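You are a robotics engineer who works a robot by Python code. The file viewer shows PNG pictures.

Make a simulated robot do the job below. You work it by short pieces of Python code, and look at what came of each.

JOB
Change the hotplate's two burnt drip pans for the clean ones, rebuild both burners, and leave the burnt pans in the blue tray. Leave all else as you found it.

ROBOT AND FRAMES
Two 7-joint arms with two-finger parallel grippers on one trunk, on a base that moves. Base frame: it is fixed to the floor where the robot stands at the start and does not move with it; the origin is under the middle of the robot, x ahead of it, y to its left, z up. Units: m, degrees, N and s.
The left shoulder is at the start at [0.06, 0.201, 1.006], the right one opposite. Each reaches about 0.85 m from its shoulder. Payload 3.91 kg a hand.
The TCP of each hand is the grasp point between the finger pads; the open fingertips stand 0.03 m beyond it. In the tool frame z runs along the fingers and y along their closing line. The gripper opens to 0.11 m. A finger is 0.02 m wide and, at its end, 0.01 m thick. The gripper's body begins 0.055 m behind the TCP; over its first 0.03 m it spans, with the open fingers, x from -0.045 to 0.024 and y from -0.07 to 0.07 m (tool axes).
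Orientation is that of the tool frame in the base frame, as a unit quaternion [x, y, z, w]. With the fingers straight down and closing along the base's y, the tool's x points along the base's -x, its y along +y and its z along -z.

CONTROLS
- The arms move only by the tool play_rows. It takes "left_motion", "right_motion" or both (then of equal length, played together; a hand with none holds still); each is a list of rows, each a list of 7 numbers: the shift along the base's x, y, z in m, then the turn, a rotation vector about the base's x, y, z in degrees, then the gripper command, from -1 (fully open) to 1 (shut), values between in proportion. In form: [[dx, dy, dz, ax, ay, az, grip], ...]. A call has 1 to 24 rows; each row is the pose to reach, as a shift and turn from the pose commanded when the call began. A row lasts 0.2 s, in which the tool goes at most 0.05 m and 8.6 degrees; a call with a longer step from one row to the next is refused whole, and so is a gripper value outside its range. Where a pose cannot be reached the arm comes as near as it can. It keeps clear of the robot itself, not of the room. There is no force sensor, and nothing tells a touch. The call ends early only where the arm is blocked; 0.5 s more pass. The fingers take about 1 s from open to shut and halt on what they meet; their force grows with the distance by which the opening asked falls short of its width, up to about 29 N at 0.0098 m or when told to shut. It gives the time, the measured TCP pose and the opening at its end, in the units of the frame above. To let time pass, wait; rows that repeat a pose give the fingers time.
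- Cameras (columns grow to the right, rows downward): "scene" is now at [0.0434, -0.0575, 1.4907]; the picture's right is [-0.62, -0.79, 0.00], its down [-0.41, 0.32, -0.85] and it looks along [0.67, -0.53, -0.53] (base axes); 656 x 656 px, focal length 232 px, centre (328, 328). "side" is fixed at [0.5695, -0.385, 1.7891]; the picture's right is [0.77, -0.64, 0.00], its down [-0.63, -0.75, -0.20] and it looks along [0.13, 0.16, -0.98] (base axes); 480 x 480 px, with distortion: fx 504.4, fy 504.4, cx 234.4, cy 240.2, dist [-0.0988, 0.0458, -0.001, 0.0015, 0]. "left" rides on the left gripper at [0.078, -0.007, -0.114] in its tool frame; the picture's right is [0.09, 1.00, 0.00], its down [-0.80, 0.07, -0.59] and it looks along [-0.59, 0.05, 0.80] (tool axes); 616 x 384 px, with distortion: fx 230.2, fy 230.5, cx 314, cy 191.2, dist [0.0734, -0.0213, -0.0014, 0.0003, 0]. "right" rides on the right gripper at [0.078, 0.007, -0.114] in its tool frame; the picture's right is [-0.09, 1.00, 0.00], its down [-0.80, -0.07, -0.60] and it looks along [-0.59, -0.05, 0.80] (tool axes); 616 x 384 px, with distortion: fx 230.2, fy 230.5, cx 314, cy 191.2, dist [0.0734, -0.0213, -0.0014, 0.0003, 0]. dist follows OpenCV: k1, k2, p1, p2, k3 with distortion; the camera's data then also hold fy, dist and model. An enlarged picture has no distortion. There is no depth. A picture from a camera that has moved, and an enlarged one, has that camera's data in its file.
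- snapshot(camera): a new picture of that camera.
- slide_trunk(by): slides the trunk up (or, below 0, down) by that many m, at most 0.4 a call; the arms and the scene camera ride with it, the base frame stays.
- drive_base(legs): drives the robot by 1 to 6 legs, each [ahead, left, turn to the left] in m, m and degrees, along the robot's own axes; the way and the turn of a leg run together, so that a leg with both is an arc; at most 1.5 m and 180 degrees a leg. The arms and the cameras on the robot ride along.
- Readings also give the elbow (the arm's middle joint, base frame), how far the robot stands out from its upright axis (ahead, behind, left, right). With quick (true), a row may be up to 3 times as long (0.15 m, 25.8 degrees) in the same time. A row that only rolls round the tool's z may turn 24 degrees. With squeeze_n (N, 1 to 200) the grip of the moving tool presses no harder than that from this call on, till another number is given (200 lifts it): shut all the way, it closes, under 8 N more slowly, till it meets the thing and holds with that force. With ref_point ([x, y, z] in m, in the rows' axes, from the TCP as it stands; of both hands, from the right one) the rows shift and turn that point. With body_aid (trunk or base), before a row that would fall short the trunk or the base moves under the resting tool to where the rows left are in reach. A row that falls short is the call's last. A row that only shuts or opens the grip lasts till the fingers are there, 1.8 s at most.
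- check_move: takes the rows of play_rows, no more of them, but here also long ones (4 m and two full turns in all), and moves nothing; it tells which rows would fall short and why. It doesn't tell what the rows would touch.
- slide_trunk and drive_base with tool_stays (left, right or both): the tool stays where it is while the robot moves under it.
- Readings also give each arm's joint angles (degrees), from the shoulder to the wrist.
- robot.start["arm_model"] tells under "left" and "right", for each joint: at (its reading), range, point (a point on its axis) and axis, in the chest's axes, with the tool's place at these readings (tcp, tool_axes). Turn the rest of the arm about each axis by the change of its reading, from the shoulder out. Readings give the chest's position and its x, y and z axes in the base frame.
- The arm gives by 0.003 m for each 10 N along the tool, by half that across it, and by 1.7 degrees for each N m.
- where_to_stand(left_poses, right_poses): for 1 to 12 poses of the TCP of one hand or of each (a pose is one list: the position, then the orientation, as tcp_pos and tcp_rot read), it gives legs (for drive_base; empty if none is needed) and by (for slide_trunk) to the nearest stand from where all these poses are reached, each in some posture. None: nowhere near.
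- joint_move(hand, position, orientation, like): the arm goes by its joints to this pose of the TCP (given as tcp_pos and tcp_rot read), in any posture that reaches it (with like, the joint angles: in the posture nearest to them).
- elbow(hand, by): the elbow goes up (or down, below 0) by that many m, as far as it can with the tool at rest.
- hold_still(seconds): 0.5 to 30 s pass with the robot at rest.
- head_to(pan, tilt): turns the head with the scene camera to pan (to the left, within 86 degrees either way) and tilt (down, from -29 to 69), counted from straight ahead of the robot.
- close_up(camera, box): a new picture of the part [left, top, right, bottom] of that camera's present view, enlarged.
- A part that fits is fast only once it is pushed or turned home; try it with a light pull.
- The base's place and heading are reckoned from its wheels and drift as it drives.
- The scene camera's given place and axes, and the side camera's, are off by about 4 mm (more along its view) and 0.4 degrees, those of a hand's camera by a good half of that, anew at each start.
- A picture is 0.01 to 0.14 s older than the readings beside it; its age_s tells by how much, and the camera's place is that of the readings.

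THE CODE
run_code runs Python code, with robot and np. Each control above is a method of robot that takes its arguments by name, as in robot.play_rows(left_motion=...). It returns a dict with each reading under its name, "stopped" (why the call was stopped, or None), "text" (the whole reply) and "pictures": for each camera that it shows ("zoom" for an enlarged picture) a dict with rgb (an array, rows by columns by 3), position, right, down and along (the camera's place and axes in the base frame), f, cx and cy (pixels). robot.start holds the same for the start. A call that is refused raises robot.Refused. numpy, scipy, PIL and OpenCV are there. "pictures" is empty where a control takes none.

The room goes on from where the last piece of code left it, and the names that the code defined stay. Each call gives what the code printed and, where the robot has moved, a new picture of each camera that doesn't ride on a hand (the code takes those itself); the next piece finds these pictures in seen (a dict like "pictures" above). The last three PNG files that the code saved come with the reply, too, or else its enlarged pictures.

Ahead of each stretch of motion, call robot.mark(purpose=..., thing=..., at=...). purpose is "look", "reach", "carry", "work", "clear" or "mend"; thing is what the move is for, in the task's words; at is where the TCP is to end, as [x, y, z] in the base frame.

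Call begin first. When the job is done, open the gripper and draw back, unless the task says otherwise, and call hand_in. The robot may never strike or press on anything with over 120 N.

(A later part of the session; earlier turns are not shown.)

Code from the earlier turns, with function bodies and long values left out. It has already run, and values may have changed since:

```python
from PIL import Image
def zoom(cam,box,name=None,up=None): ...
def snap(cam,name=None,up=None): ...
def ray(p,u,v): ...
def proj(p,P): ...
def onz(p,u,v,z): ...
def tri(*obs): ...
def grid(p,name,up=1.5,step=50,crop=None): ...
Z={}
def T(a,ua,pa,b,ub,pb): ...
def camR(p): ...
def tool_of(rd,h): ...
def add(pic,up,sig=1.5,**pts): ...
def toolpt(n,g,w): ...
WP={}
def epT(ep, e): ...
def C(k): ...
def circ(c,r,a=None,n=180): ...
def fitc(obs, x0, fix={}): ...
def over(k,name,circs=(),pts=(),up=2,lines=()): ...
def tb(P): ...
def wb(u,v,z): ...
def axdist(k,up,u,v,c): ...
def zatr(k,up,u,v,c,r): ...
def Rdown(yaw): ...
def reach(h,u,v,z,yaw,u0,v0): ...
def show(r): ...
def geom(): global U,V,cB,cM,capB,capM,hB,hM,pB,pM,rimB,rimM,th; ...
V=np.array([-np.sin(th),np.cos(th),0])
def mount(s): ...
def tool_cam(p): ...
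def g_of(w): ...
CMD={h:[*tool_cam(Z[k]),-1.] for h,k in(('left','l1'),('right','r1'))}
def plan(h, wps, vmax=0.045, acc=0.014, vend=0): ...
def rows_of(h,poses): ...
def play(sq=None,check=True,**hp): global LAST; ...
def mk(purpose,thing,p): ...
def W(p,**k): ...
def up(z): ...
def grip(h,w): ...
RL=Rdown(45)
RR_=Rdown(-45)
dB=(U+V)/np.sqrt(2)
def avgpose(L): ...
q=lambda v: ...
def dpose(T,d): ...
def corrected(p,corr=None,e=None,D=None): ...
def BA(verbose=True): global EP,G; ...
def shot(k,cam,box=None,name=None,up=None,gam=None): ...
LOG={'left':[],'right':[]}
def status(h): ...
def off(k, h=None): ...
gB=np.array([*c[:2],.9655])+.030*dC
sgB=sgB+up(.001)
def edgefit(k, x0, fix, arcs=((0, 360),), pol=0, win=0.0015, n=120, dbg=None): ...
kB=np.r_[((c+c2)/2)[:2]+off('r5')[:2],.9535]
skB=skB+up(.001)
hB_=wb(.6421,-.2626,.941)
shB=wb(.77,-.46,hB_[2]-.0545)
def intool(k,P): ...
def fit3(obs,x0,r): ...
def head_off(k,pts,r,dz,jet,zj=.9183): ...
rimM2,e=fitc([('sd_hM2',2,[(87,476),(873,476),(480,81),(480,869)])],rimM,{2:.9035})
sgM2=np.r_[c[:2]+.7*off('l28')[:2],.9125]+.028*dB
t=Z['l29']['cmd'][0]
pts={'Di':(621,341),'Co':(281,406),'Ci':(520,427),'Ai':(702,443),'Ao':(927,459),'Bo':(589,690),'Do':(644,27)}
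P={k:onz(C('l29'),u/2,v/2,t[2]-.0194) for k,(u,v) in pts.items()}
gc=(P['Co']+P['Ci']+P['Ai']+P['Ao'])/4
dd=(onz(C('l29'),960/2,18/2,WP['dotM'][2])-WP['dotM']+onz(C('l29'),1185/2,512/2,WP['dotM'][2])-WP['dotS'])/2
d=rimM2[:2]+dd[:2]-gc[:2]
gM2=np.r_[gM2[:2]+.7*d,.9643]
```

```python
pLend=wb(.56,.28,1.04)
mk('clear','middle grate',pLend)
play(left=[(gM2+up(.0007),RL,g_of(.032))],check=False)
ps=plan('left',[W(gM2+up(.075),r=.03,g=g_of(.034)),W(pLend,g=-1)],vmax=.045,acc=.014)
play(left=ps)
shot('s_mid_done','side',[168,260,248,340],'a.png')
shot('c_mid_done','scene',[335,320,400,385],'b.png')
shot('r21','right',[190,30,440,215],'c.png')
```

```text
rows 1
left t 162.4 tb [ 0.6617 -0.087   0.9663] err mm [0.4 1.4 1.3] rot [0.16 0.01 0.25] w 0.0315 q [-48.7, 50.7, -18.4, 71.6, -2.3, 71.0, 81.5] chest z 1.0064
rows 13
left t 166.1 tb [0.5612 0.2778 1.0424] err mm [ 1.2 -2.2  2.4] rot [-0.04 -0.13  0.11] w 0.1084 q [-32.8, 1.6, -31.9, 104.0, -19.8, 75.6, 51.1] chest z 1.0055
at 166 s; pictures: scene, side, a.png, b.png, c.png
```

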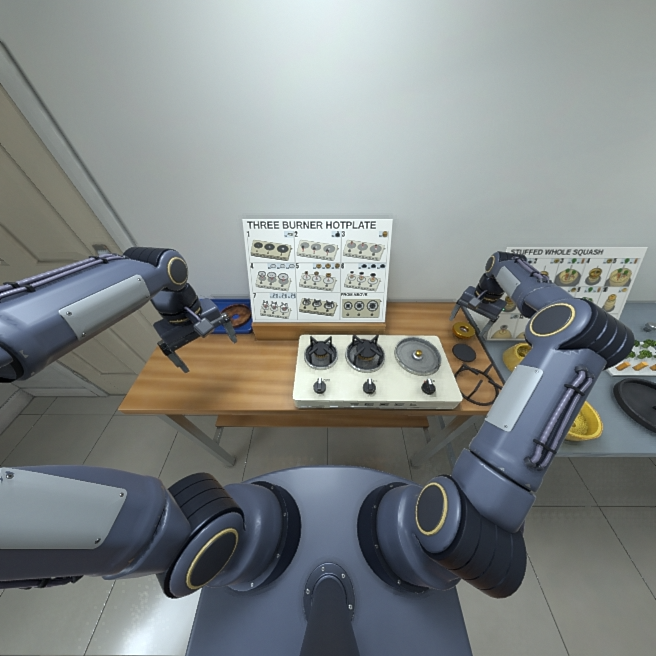

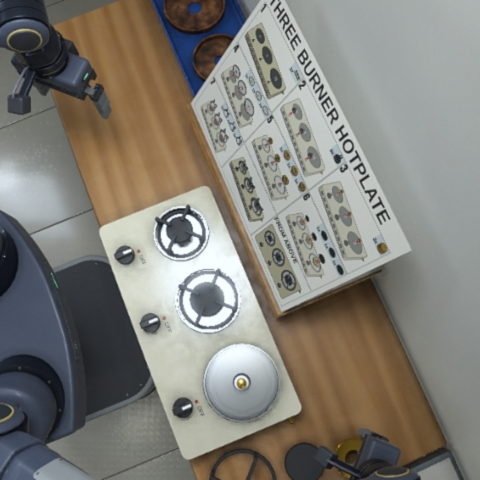

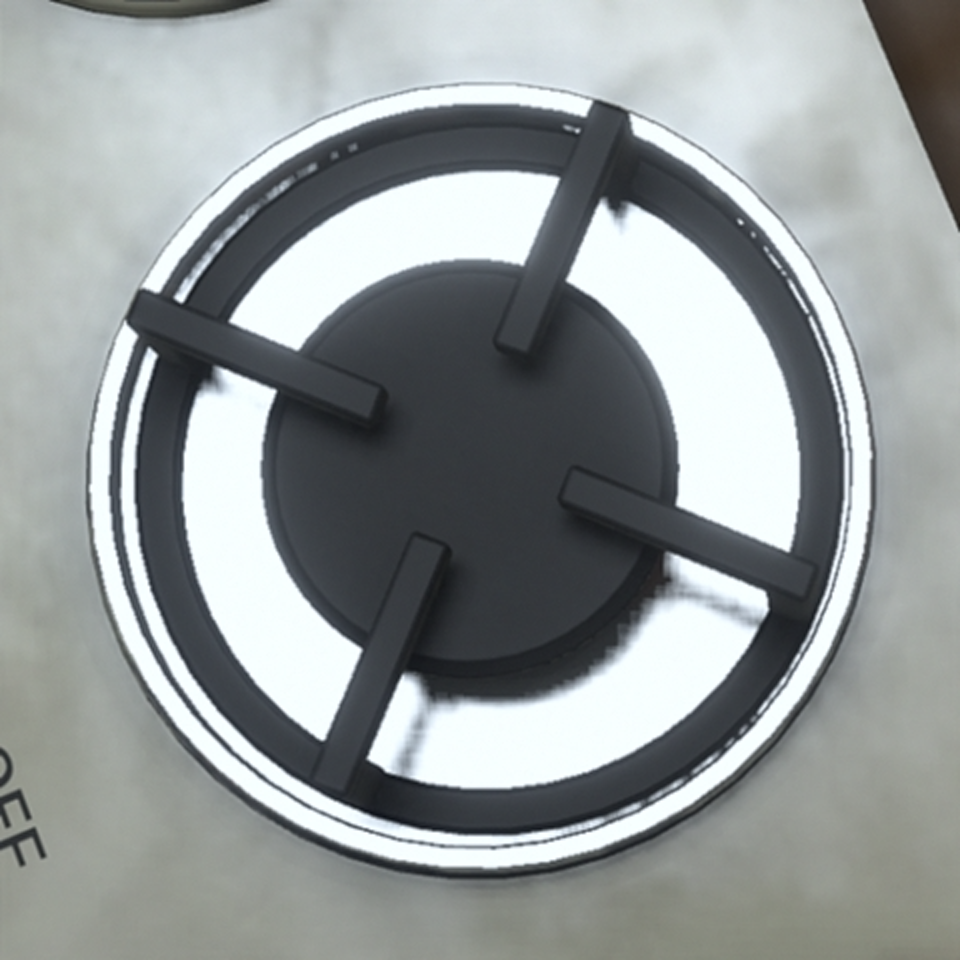

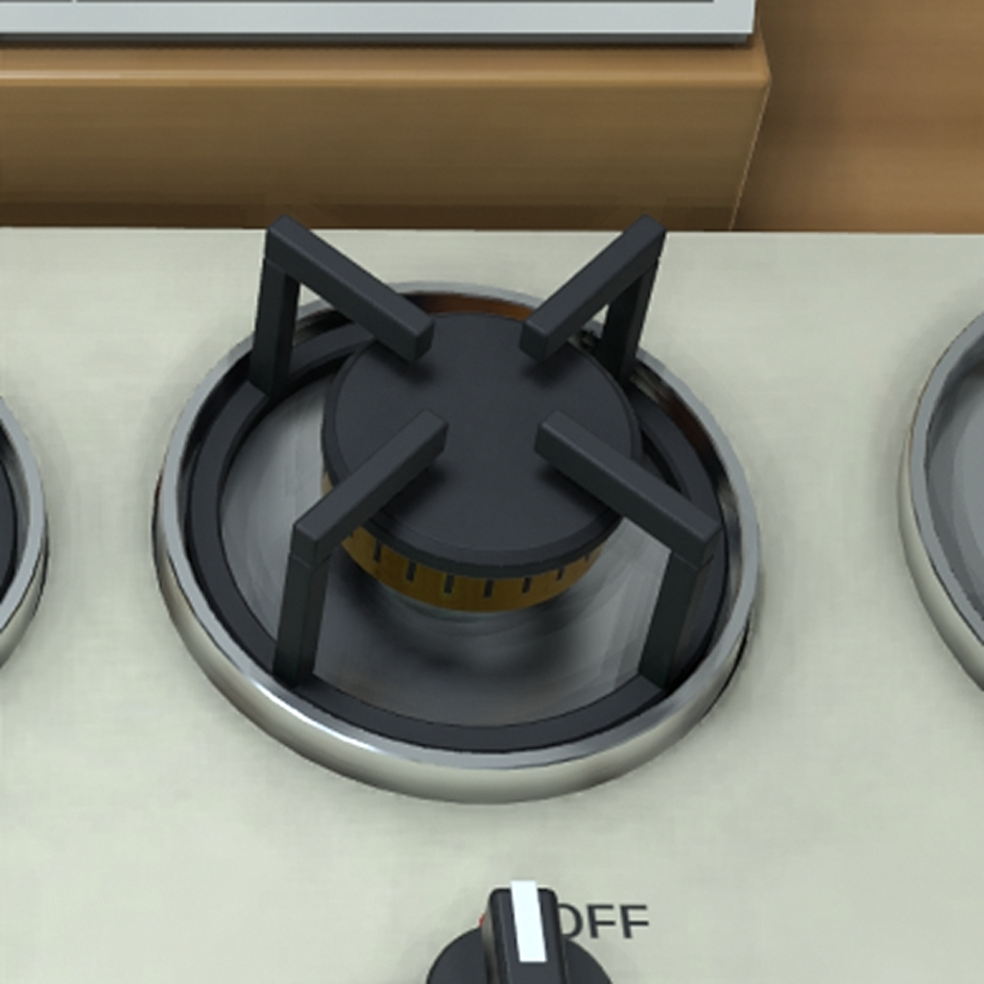

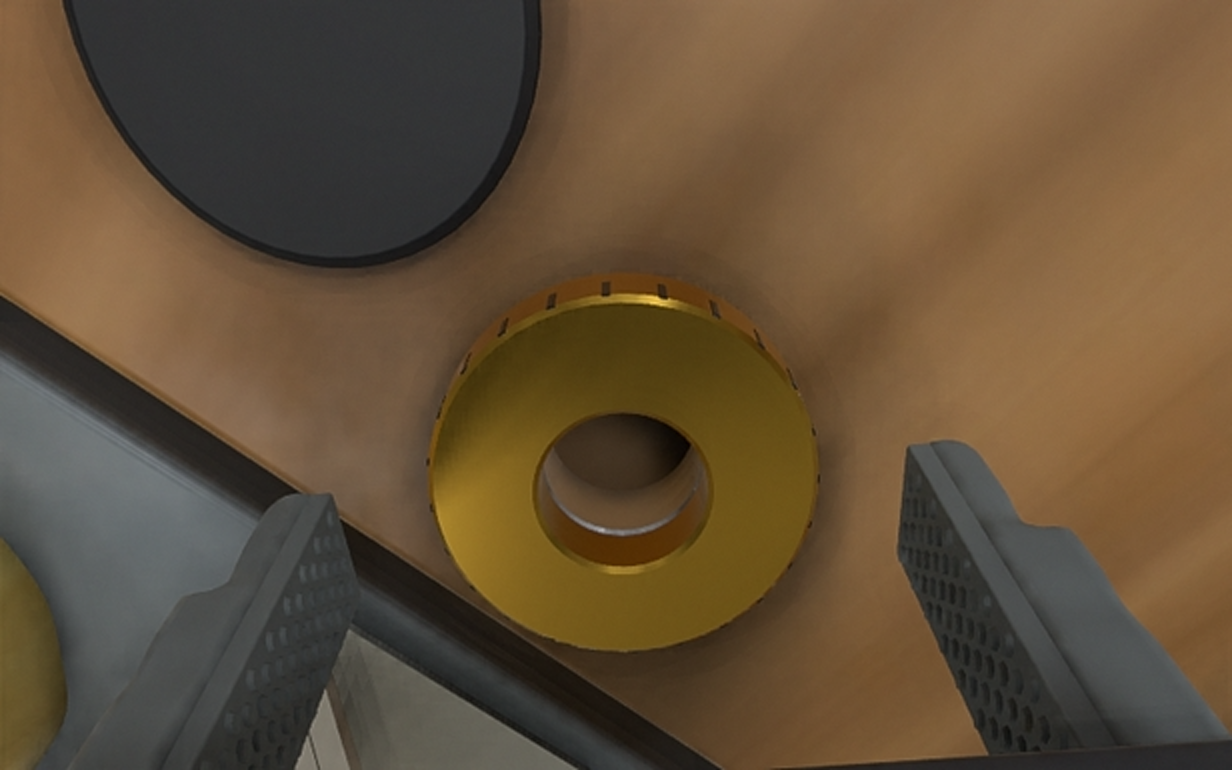

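```python
for k in ['r20','r21']:
    c,e=fitc([(k,2,[(533,490),(714,487),(623,412),(623,575)])],[*shB[:2],.872,.0157],{2:.872})
    c2,e2=fitc([(k,2,[(429,478),(820,470),(625,653),(623,294)])],[*shB[:2],.872,.033],{2:.871})
    print(k,tb(c),c[3],e,tb(c2),c2[3],e2,'off',tb(off(k))*1000, 'intool',intool(k,c))
k='hB_held0'
c,e=fitc([(k,2,[(517,570),(724,570),(620,477),(620,657)])],[*hB_[:2],.925,.0157],{2:.925}); print(tb(c),c[3],e,intool(k,c))
print(np.array(LOG['right'][-8:]).round(1))
```

```text
r20 [ 0.7703 -0.4608  0.872 ] 0.015799420835677088 [ 0.08  0.08 -0.09 -0.07] [ 0.7703 -0.4607  0.871 ] 0.03425736377033893 [-0.05 -0.05  0.04  0.05] off [1.359  0.0569 1.3486] intool [-0.0017  0.0006  0.0432]
r21 [ 0.7703 -0.4608  0.872 ] 0.01581625388635283 [ 0.08  0.08 -0.09 -0.07] [ 0.7704 -0.4606  0.871 ] 0.03429363671984558 [-0.05 -0.05  0.04  0.05] off [ 1.3406 -0.0216  1.1815] intool [-0.0018  0.0006  0.0433]
[ 0.6417 -0.2624  0.925 ] 0.015803712596533227 [-0.04 -0.04  0.04  0.04] [-0.0006  0.      0.0158]
[[ 0.6  1.4  1.6 -0.   0.2  0.1]
 [ 0.1  3.2  0.3 -0.1  0.   0. ]
 [-0.2  0.5  1.4 -0.1  0.2 -0. ]
 [-1.5 -1.2 -1.6 -0.1  0.2  0.1]
 [-0.7  1.8 -1.2 -0.1  0.3 -0. ]
 [-1.4  1.4  2.4  0.   0.1  0. ]
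 [-1.5  1.5 -0.2 -0.   0.1 -0. ]
 [-2.  -0.1 -2.   0.   0.1  0.2]]
at 166 s; pictures: none, as the robot has not moved
```

```python
shB2=wb(.771,-.4612,.8865)
mk('reach','large burner head',shB2)
ps=plan('right',[W(shB2,g=g_of(.086))],vmax=.02,acc=.008)
play(right=ps+[(shB2,RR_,1.)],sq=200)
shot('hB_held1','right',[190,30,440,215],'a.png')
print(tb(Z['hB_held1']['cmd'][0]), tb(Z['hB_held0']['cmd'][0]))
```

```text
rows 5
right t 168.4 tb [ 0.77   -0.4599  0.8884] err mm [-1.   1.3  1.9] rot [-0.29  0.23  0.17] w 0.0652 q [24.9, 48.6, 6.9, 51.3, -25.2, 74.4, 29.8] chest z 1.0055
[ 0.7703 -0.4603  0.8877] [ 0.6414 -0.262   0.9408]
at 168 s; pictures: scene, side, a.png
```

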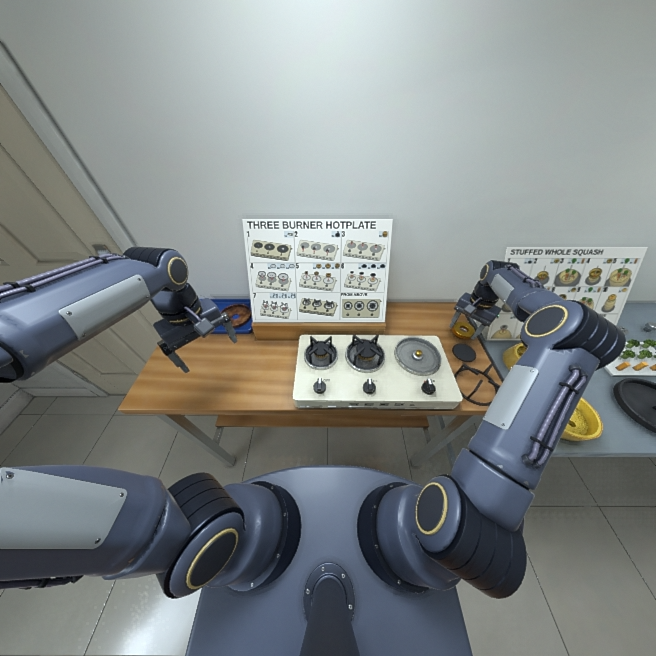

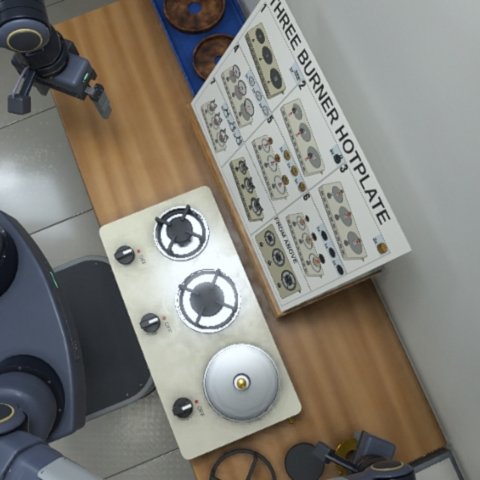

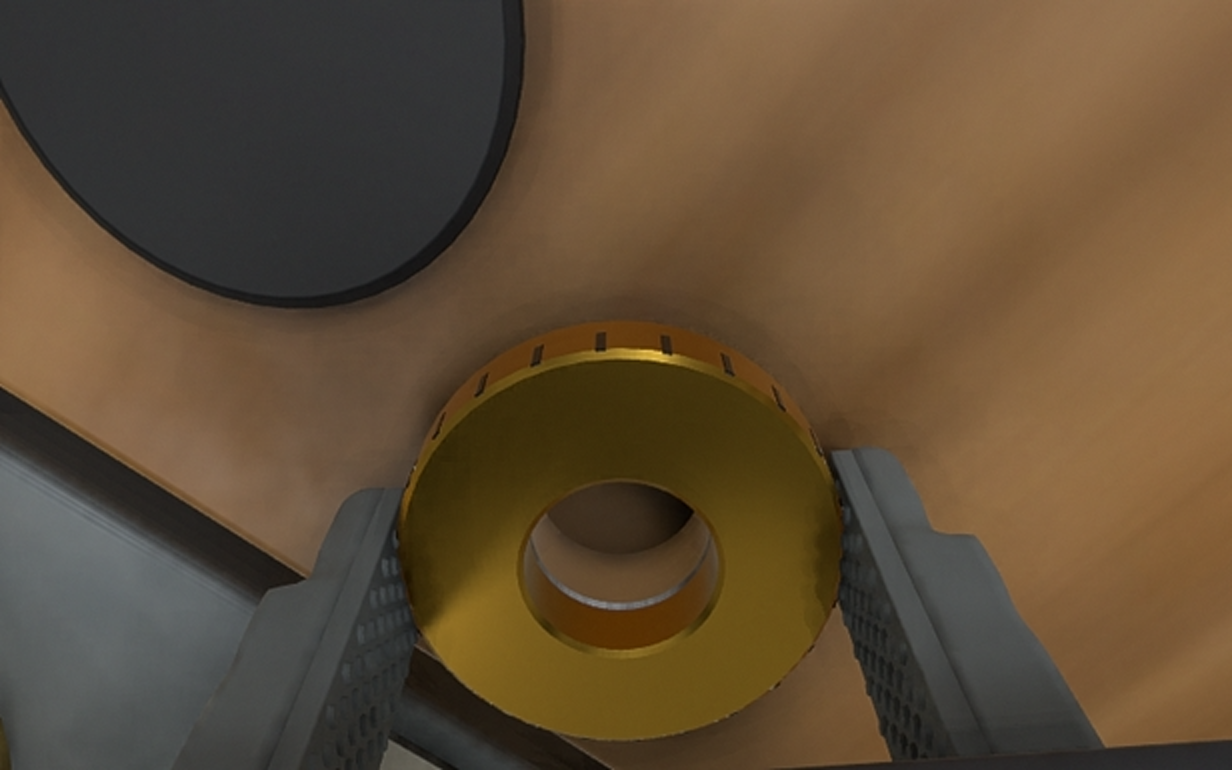

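```python
hB2=wb(.6418,-.2626,.9405)
mk('carry','large burner head',hB2)
a=shB2.copy(); a[2]=.99; b=hB2.copy(); b[2]=.995
ps=plan('right',[W(a,r=.06,r2=.04),W(b,r=.04,r2=.02),W(hB2+up(.0165),v=.015)],vmax=.04,acc=.012)
play(right=ps)
shot('hB_hov','right',[190,30,440,215],'a.png')
shot('s_hB_hov','side',[195,337,285,427],'b.png')
```

```text
rows 13
right t 171.5 tb [ 0.6408 -0.2629  0.9586] err mm [-1.  -0.3  1.6] rot [-0.04  0.14  0.18] w 0.0652 q [8.5, 20.6, 10.6, 98.5, -26.6, 64.5, 58.6] chest z 1.0067
at 171 s; pictures: scene, side, a.png, b.png
```

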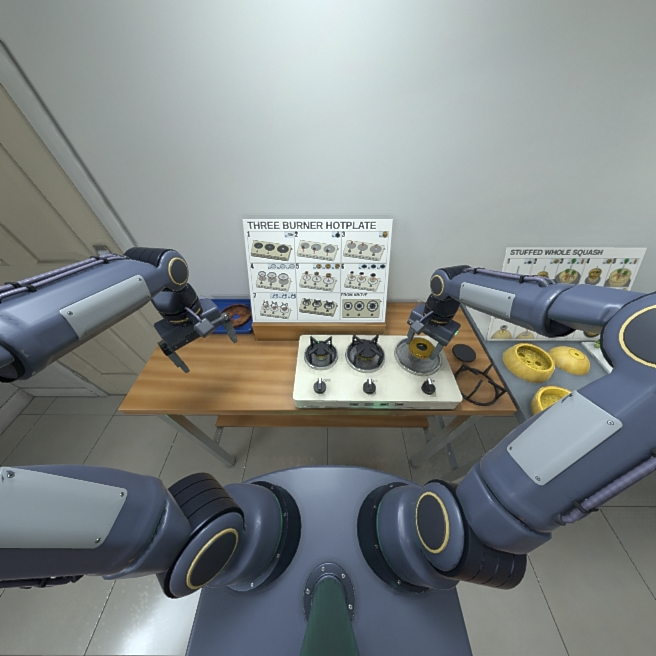

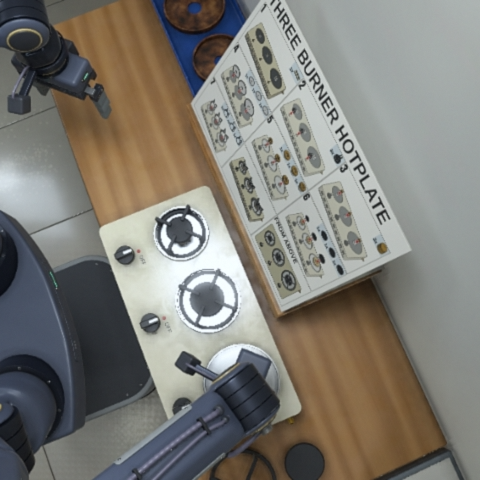

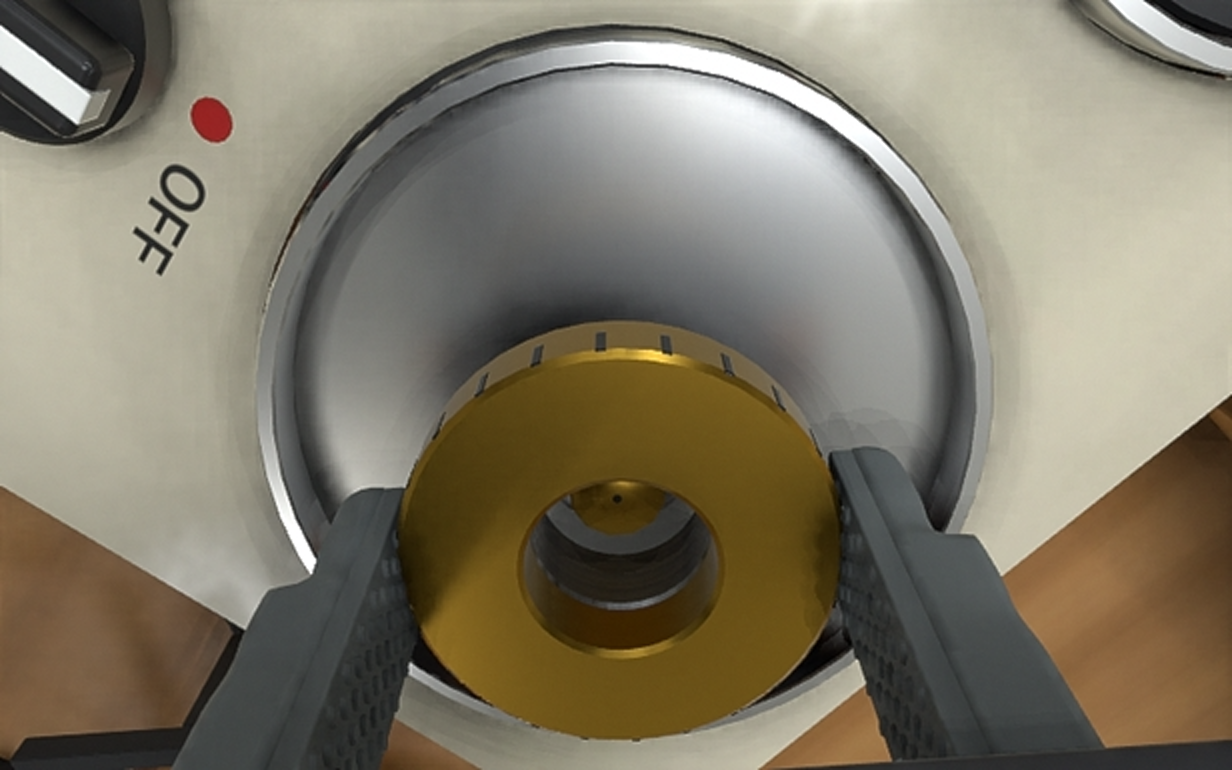

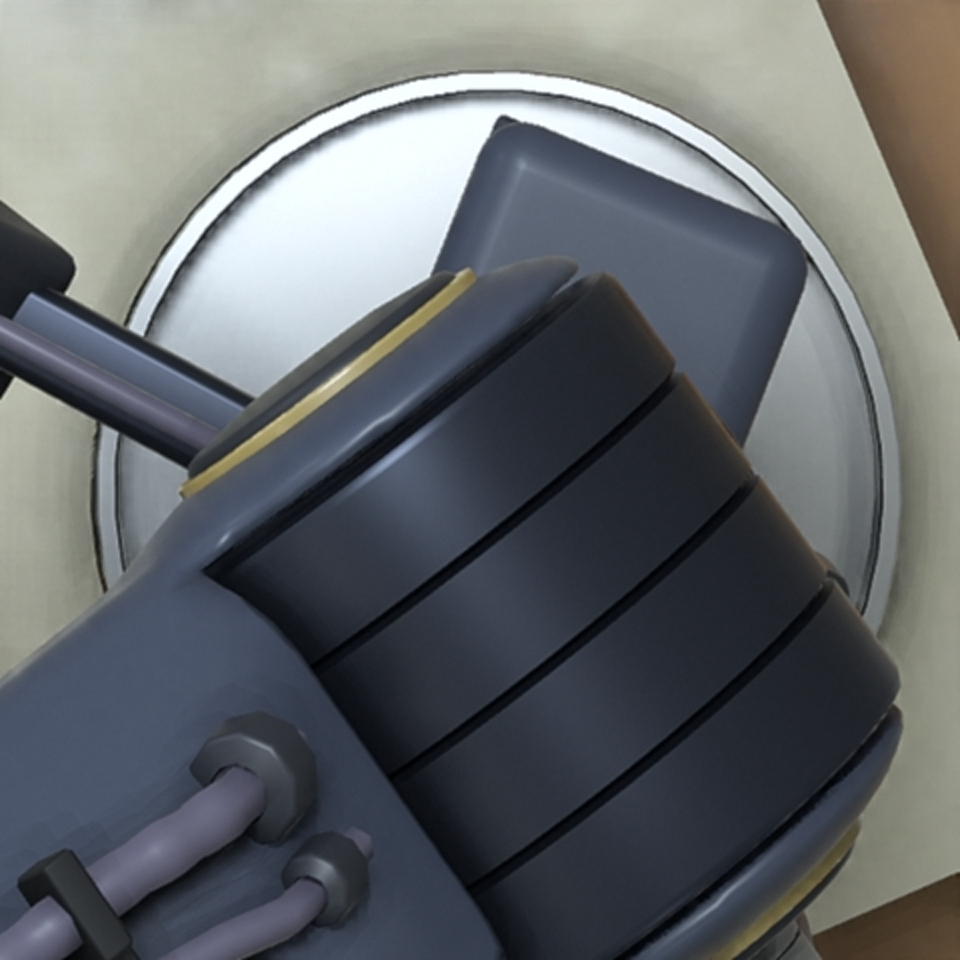

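```python
d,c=head_off('hB_hov',[(517,570),(724,570),(620,478),(620,658)],.0158,.0158,(617,498))
d0,c0=head_off('hB_held0',[(517,570),(724,570),(620,477),(620,657)],.0158,.0158,(620,548))
print(tb(off('hB_hov'))*1000)
```

```text
hB_hov head [ 0.6416 -0.2633  0.9423] 0.0158 [-0.05 -0.05  0.06  0.05] in tool [-0.0007 -0.      0.0158] jet [ 0.6407 -0.2631  0.9183] jet-head mm [-0.8514  0.2256  0.    ]
hB_held0 head [ 0.6417 -0.2624  0.925 ] 0.0158 [-0.04 -0.04  0.04  0.04] in tool [-0.0005  0.      0.0158] jet [ 0.6413 -0.2621  0.9183] jet-head mm [-0.3496  0.3315  0.    ]
[ 0.683   0.1751 -1.0529]
at 171 s; pictures: none, as the robot has not moved
```

```python
hB3=wb(.6413,-.2625,.939)
mk('carry','large burner head',hB3)
play(right=plan('right',[W(hB3)],vmax=.008,acc=.005))
shot('hB_seat','right',[190,30,440,215],'a.png')
Image.fromarray(Z['hB_held0']['rgb']).resize((1232,770)).save('b.png') if 'Image' in dir() else None
```

```text
rows 4
right t 172.8 tb [ 0.6404 -0.2616  0.9405] err mm [-0.9  0.9  1.5] rot [-0.01  0.1   0.11] w 0.0652 q [10.3, 21.9, 12.1, 99.7, -28.0, 62.3, 59.9] chest z 1.0044
at 173 s; pictures: scene, side, a.png, b.png
```

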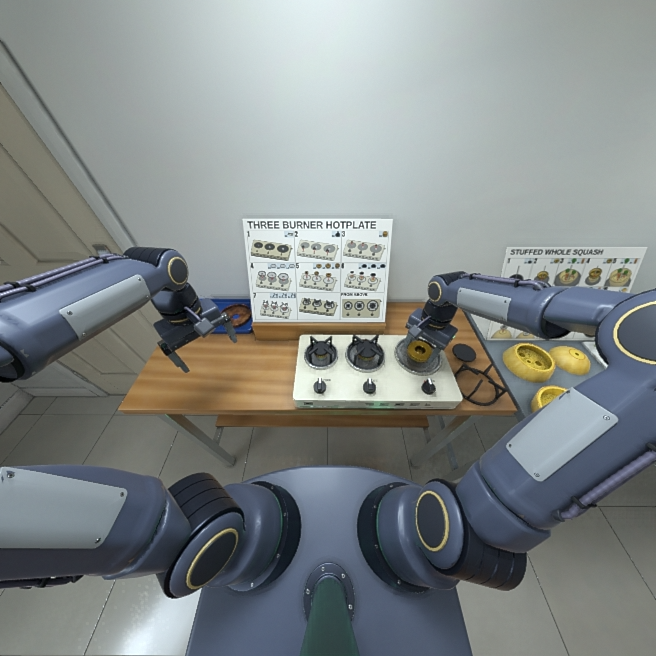

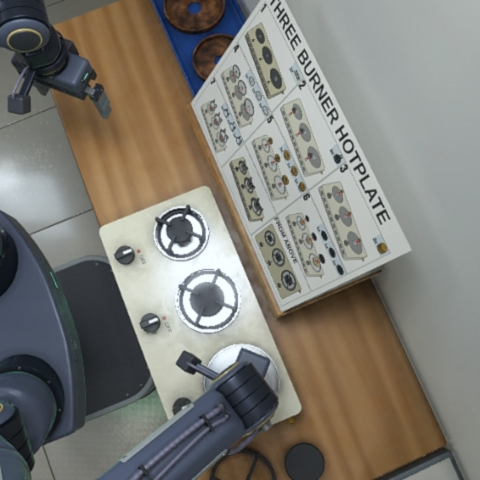

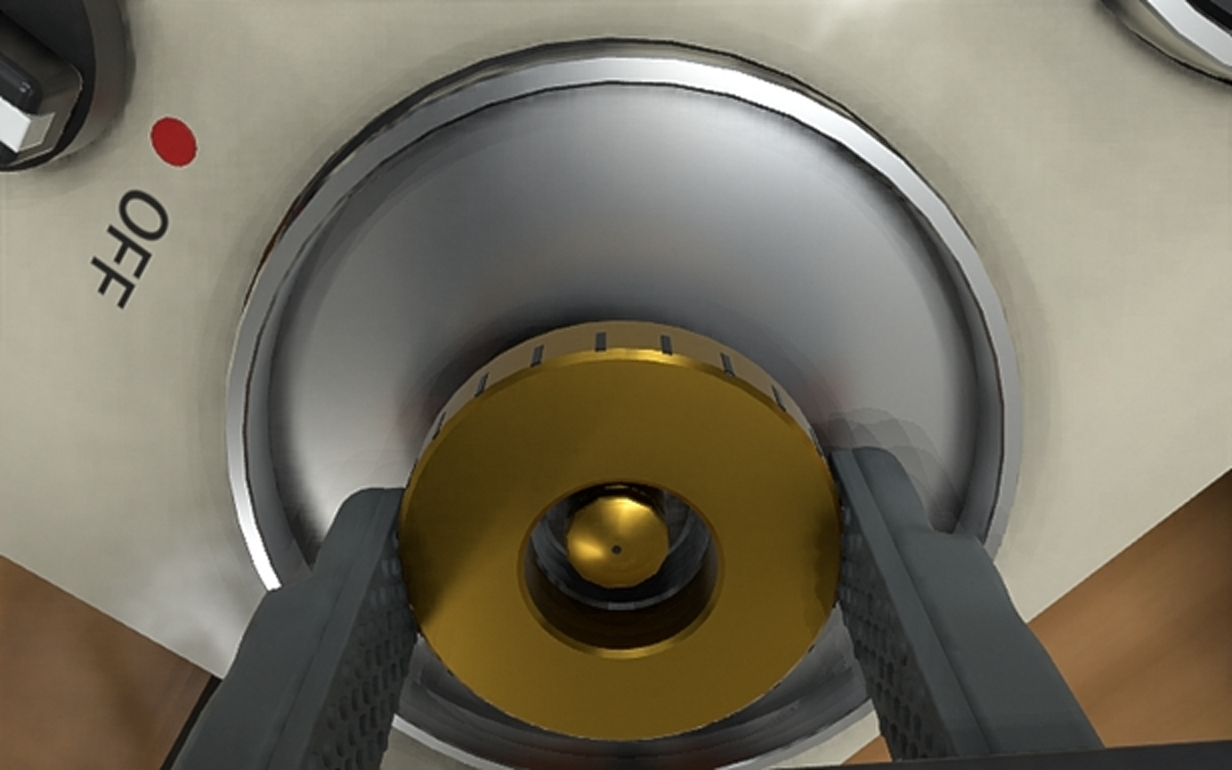

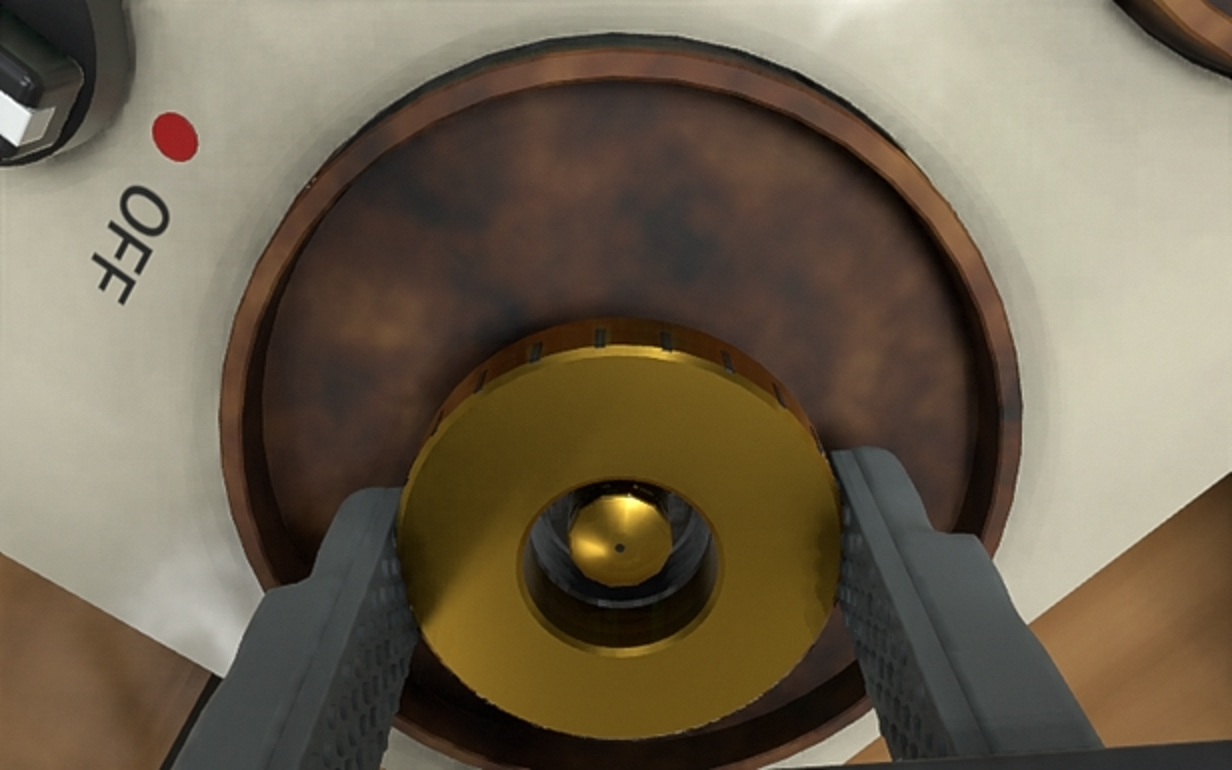

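```python
mk('clear','large burner head',hB3+up(.04))
play(right=[(hB3+up(.001),RR_,g_of(.09))],check=False)
skB2=wb(.6895,-.4402,.873)
mk('reach','large burner cap',skB2)
a=hB3.copy(); a[2]=.985; b=skB2.copy(); b[2]=.975
ps=plan('right',[W(a,r=.025,r2=.04,g=g_of(.092)),W(b,r=.05,r2=.05),W(skB2+up(.022),v=.03)],vmax=.04,acc=.012)
play(right=ps)
shot('r22','right',[190,30,440,215],'a.png')
shot('s_headB','side',[195,337,285,427],'b.png')
shot('c_headB','scene',[392,320,452,380],'c.png')
```

```text
rows 1
right t 173.5 tb [ 0.6404 -0.2621  0.9401] err mm [-0.9  0.4  0.1] rot [-0.04  0.14  0.03] w 0.0905 q [10.5, 21.9, 12.1, 99.7, -28.0, 62.2, 59.7] chest z 1.0045
rows 11
right t 176.1 tb [ 0.6882 -0.4399  0.8946] err mm [-1.3  0.3 -0.4] rot [0.16 0.27 0.12] w 0.0923 q [27.9, 33.6, 7.1, 77.5, -25.2, 63.7, 32.9] chest z 1.0048
at 176 s; pictures: scene, side, a.png, b.png, c.png
```

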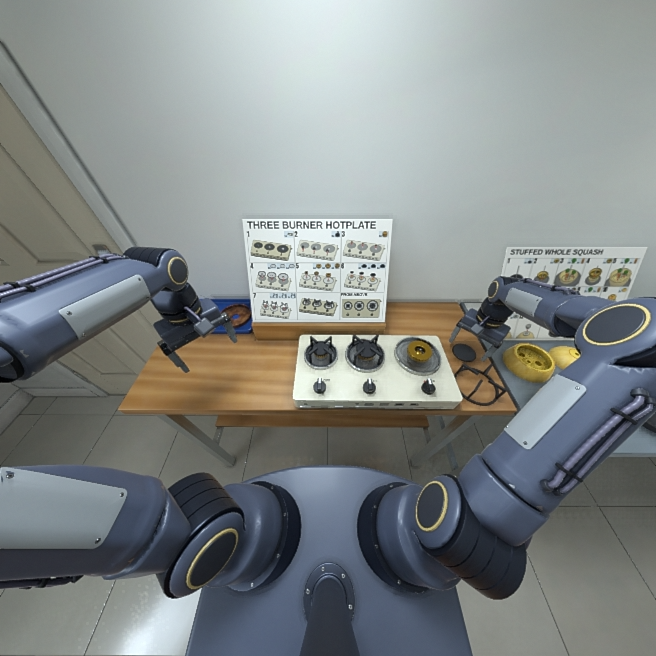

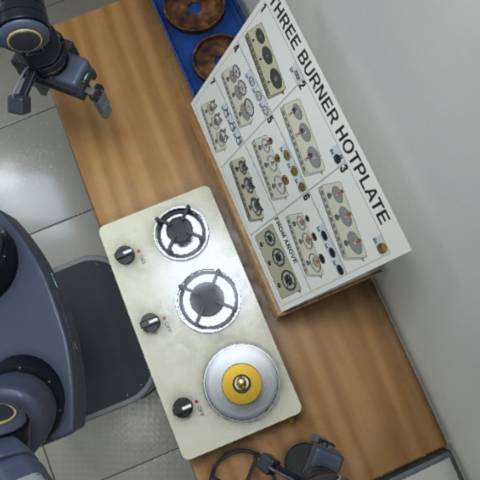

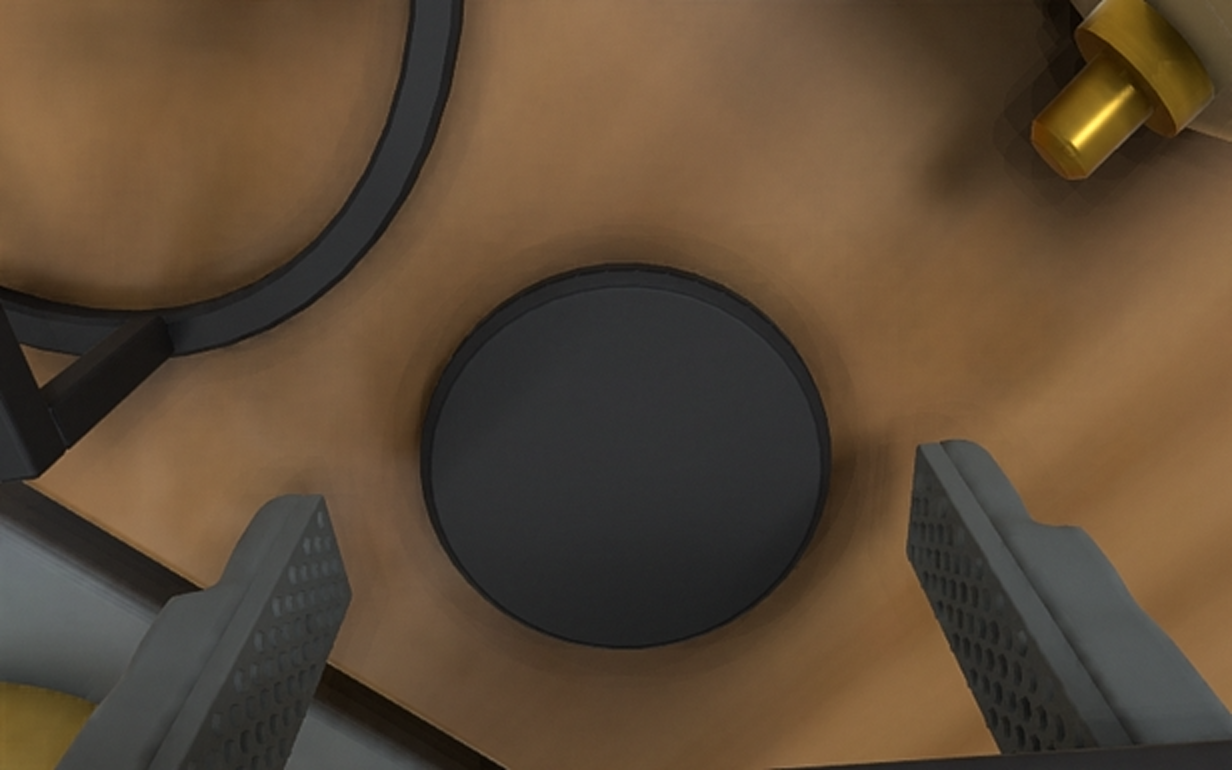

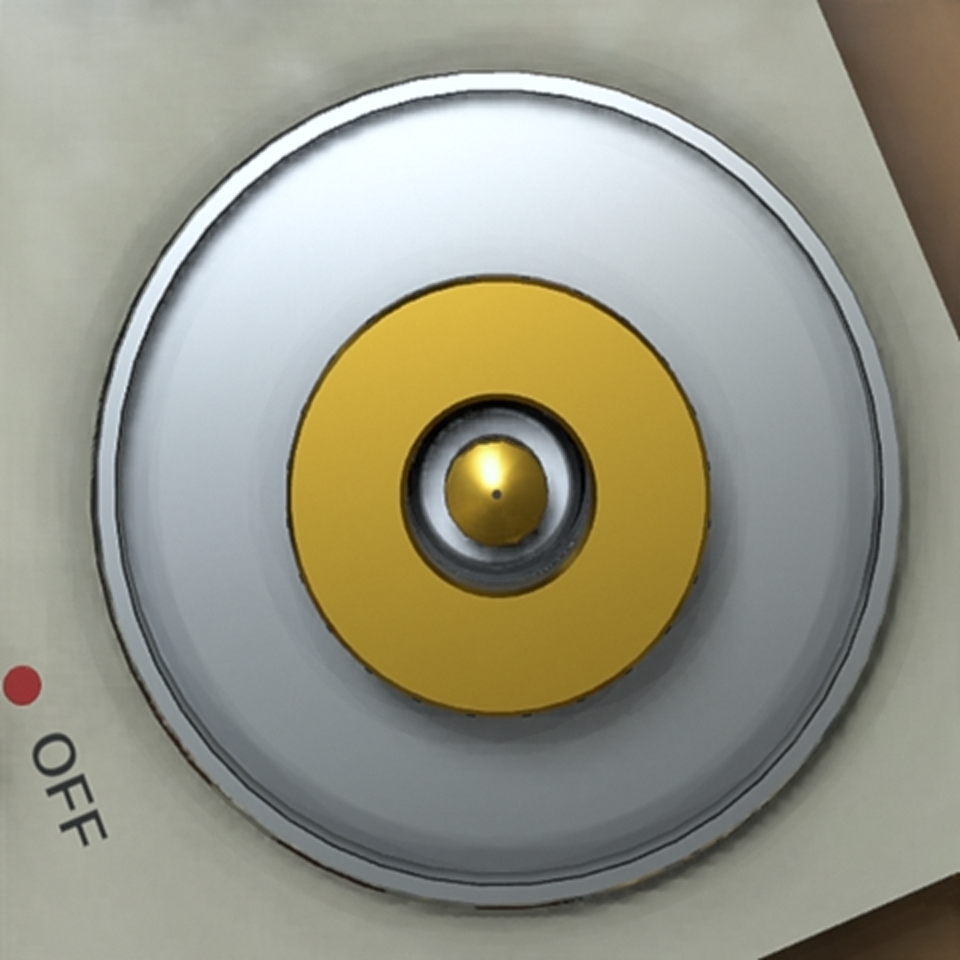

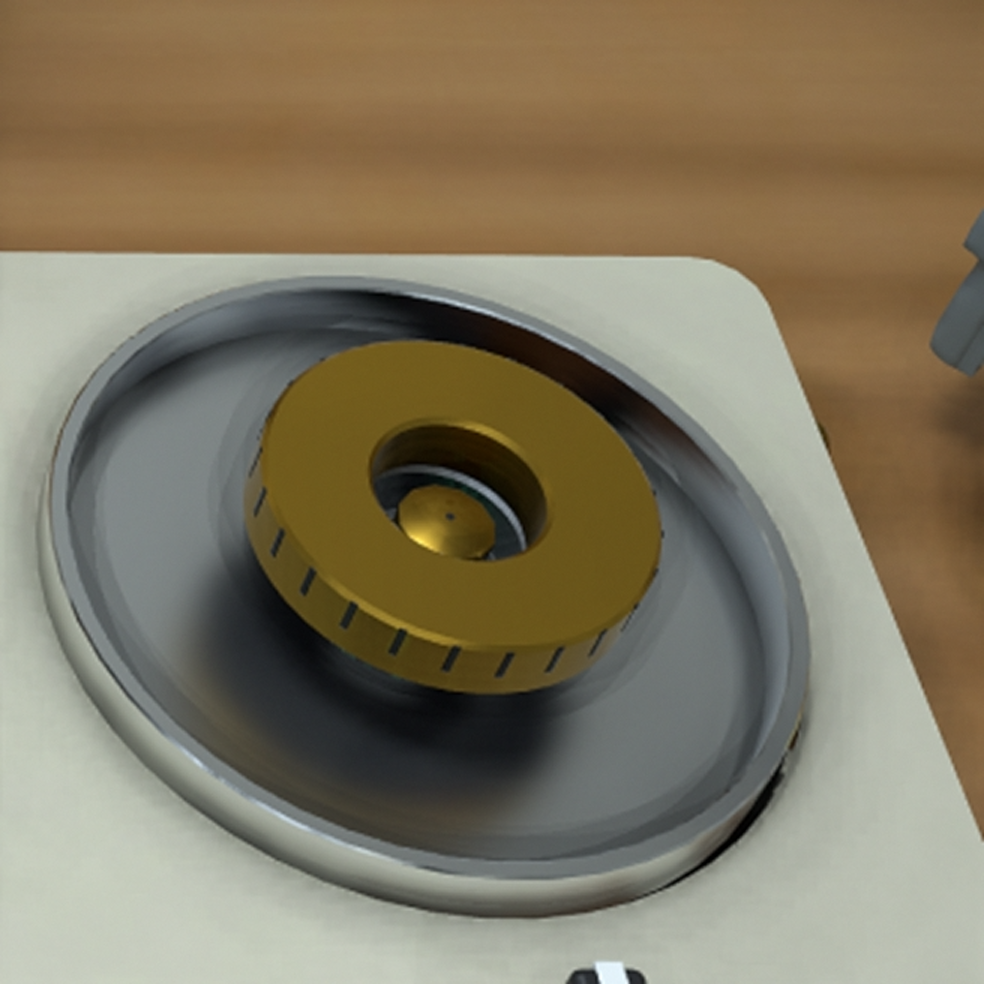

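```python
k='r22'
c,e=fitc([(k,2,[(421,462),(831,455),(625,648),(625,269)])],[*skB2[:2],.849,.0356],{2:.849})
print(tb(c),c[3],e,'off',tb(off(k))*1000,'intool',intool(k,c), tb(Z[k]['cmd'][0]))
print(Z['kB_held0']['rgb'].shape, Z['kB_held0'].get('f'), Z['r22'].get('f'), tb(Z['kB_held0']['cmd'][0]))
Image.fromarray(Z['kB_held0']['rgb']).resize((1232,770)).save('b.png')
```

```text
[ 0.6893 -0.4391  0.849 ] 0.0358895667197214 [ 0.02  0.02 -0.01 -0.02] off [ 0.8566 -0.179   0.2445] intool [0.0001 0.0011 0.0458] [ 0.6886 -0.44    0.8948]
(385, 616, 3) 493.1 493.1 [ 0.6405 -0.2615  0.9539]
at 176 s; pictures: b.png
```

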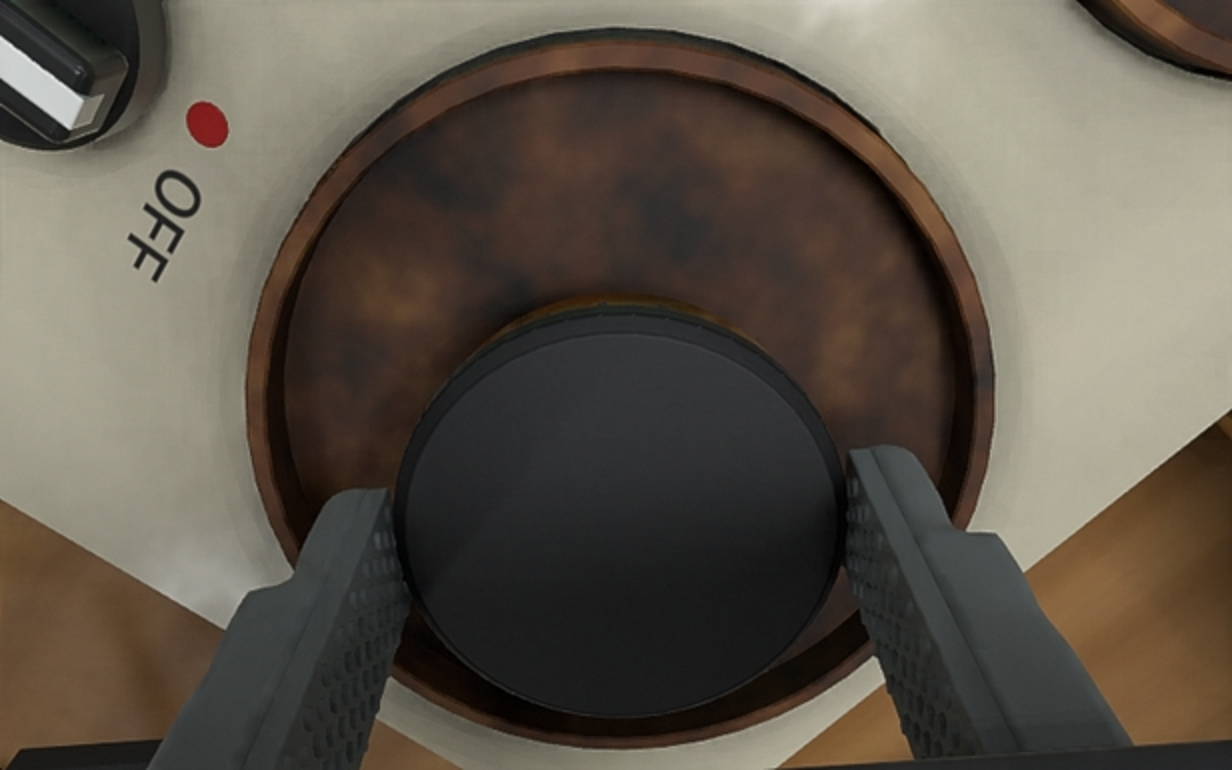

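```python
skB3=wb(.6903,-.4398,.8725)
mk('reach','large burner cap',skB3)
ps=plan('right',[W(skB3,g=g_of(.086))],vmax=.015,acc=.008)
play(right=ps+[(skB3,RR_,1.)],sq=15)
shot('kB_held1','right',[190,30,440,215],'a.png')
print(tb(Z['kB_held1']['cmd'][0]))
```

```text
rows 4
right t 178.2 tb [ 0.6888 -0.4406  0.8733] err mm [-1.5 -0.8  0.8] rot [-0.14  0.24  0.07] w 0.071 q [28.1, 35.5, 6.3, 78.4, -25.7, 60.6, 33.3] chest z 1.0048
[ 0.6893 -0.4404  0.873 ]
at 178 s; pictures: scene, side, a.png
```

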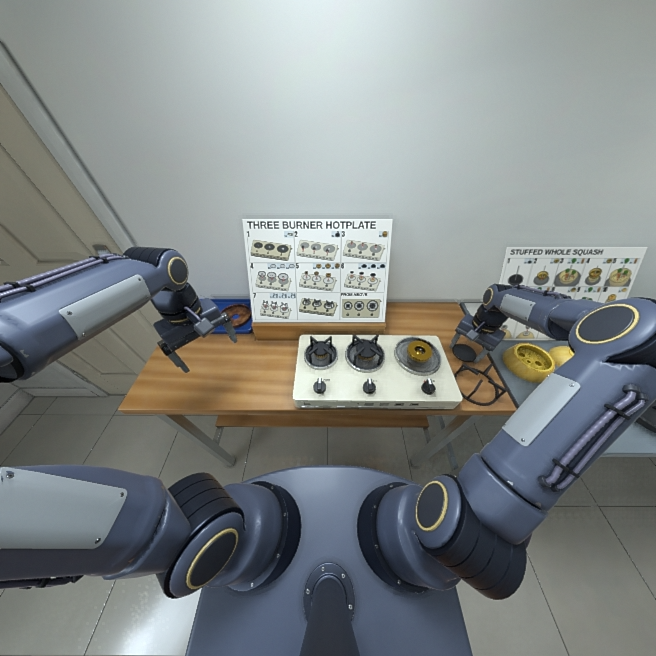

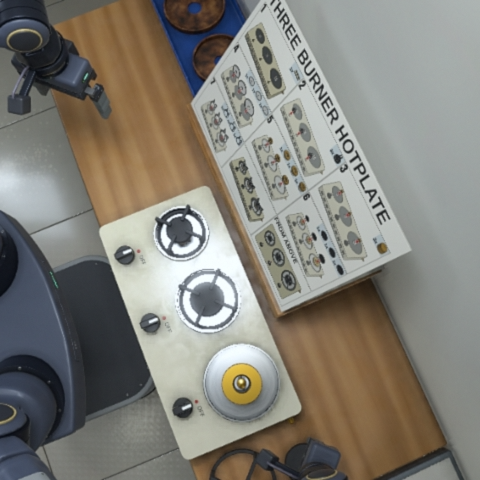

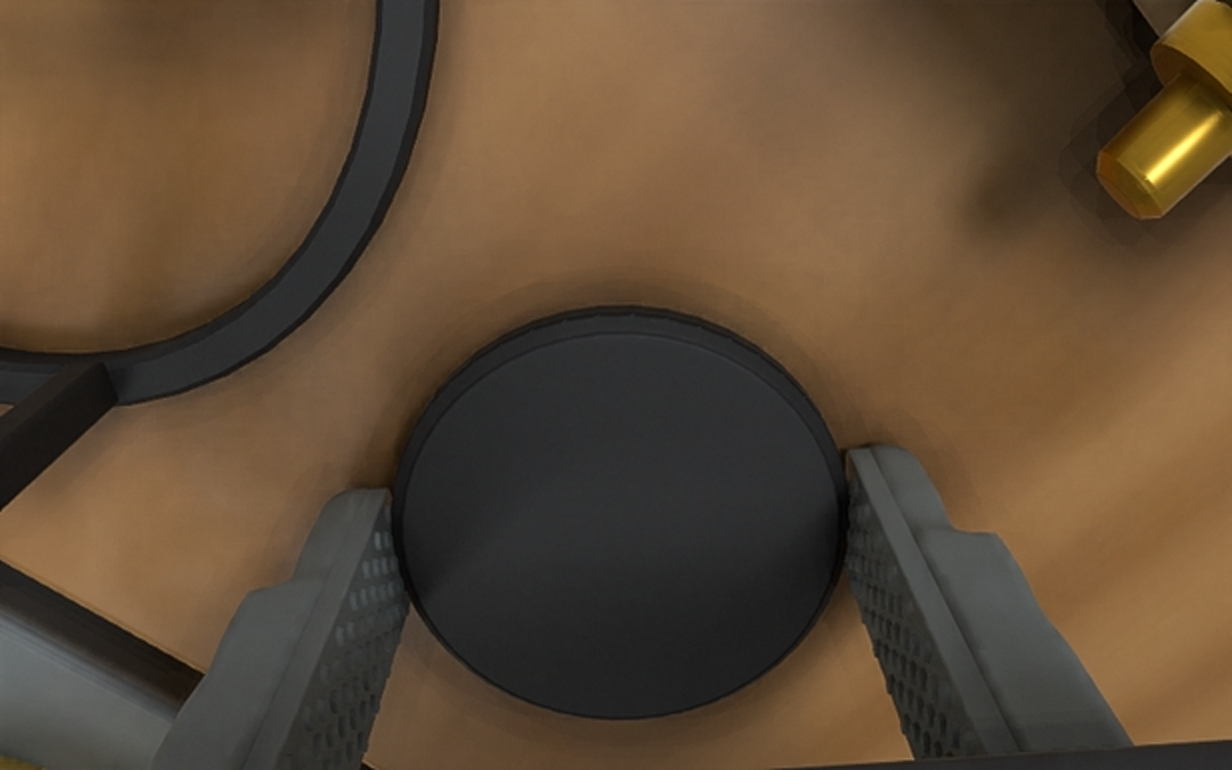

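```python
kB2=wb(.6418,-.2622,.953)
mk('carry','large burner cap',kB2)
a=skB3.copy(); a[2]=.985; b=kB2.copy(); b[2]=.99
ps=plan('right',[W(a,r=.06,r2=.04),W(b,r=.04,r2=.018),W(kB2+up(.010),v=.015)],vmax=.04,acc=.012)
play(right=ps)
shot('kB_hov','right',[190,30,440,215],'a.png')
shot('c_kB_hov','scene',[392,320,452,380],'b.png')
print(tb(Z['kB_hov']['cmd'][0]))
```

```text
rows 11
right t 180.9 tb [ 0.6401 -0.2605  0.9634] err mm [-1.7  1.7  0.4] rot [-0.2   0.12  0.12] w 0.0405 q [9.8, 20.1, 12.8, 98.3, -27.3, 65.6, 59.3] chest z 1.0052
[ 0.6406 -0.2611  0.9633]
at 182 s; pictures: scene, side, a.png, b.png
```

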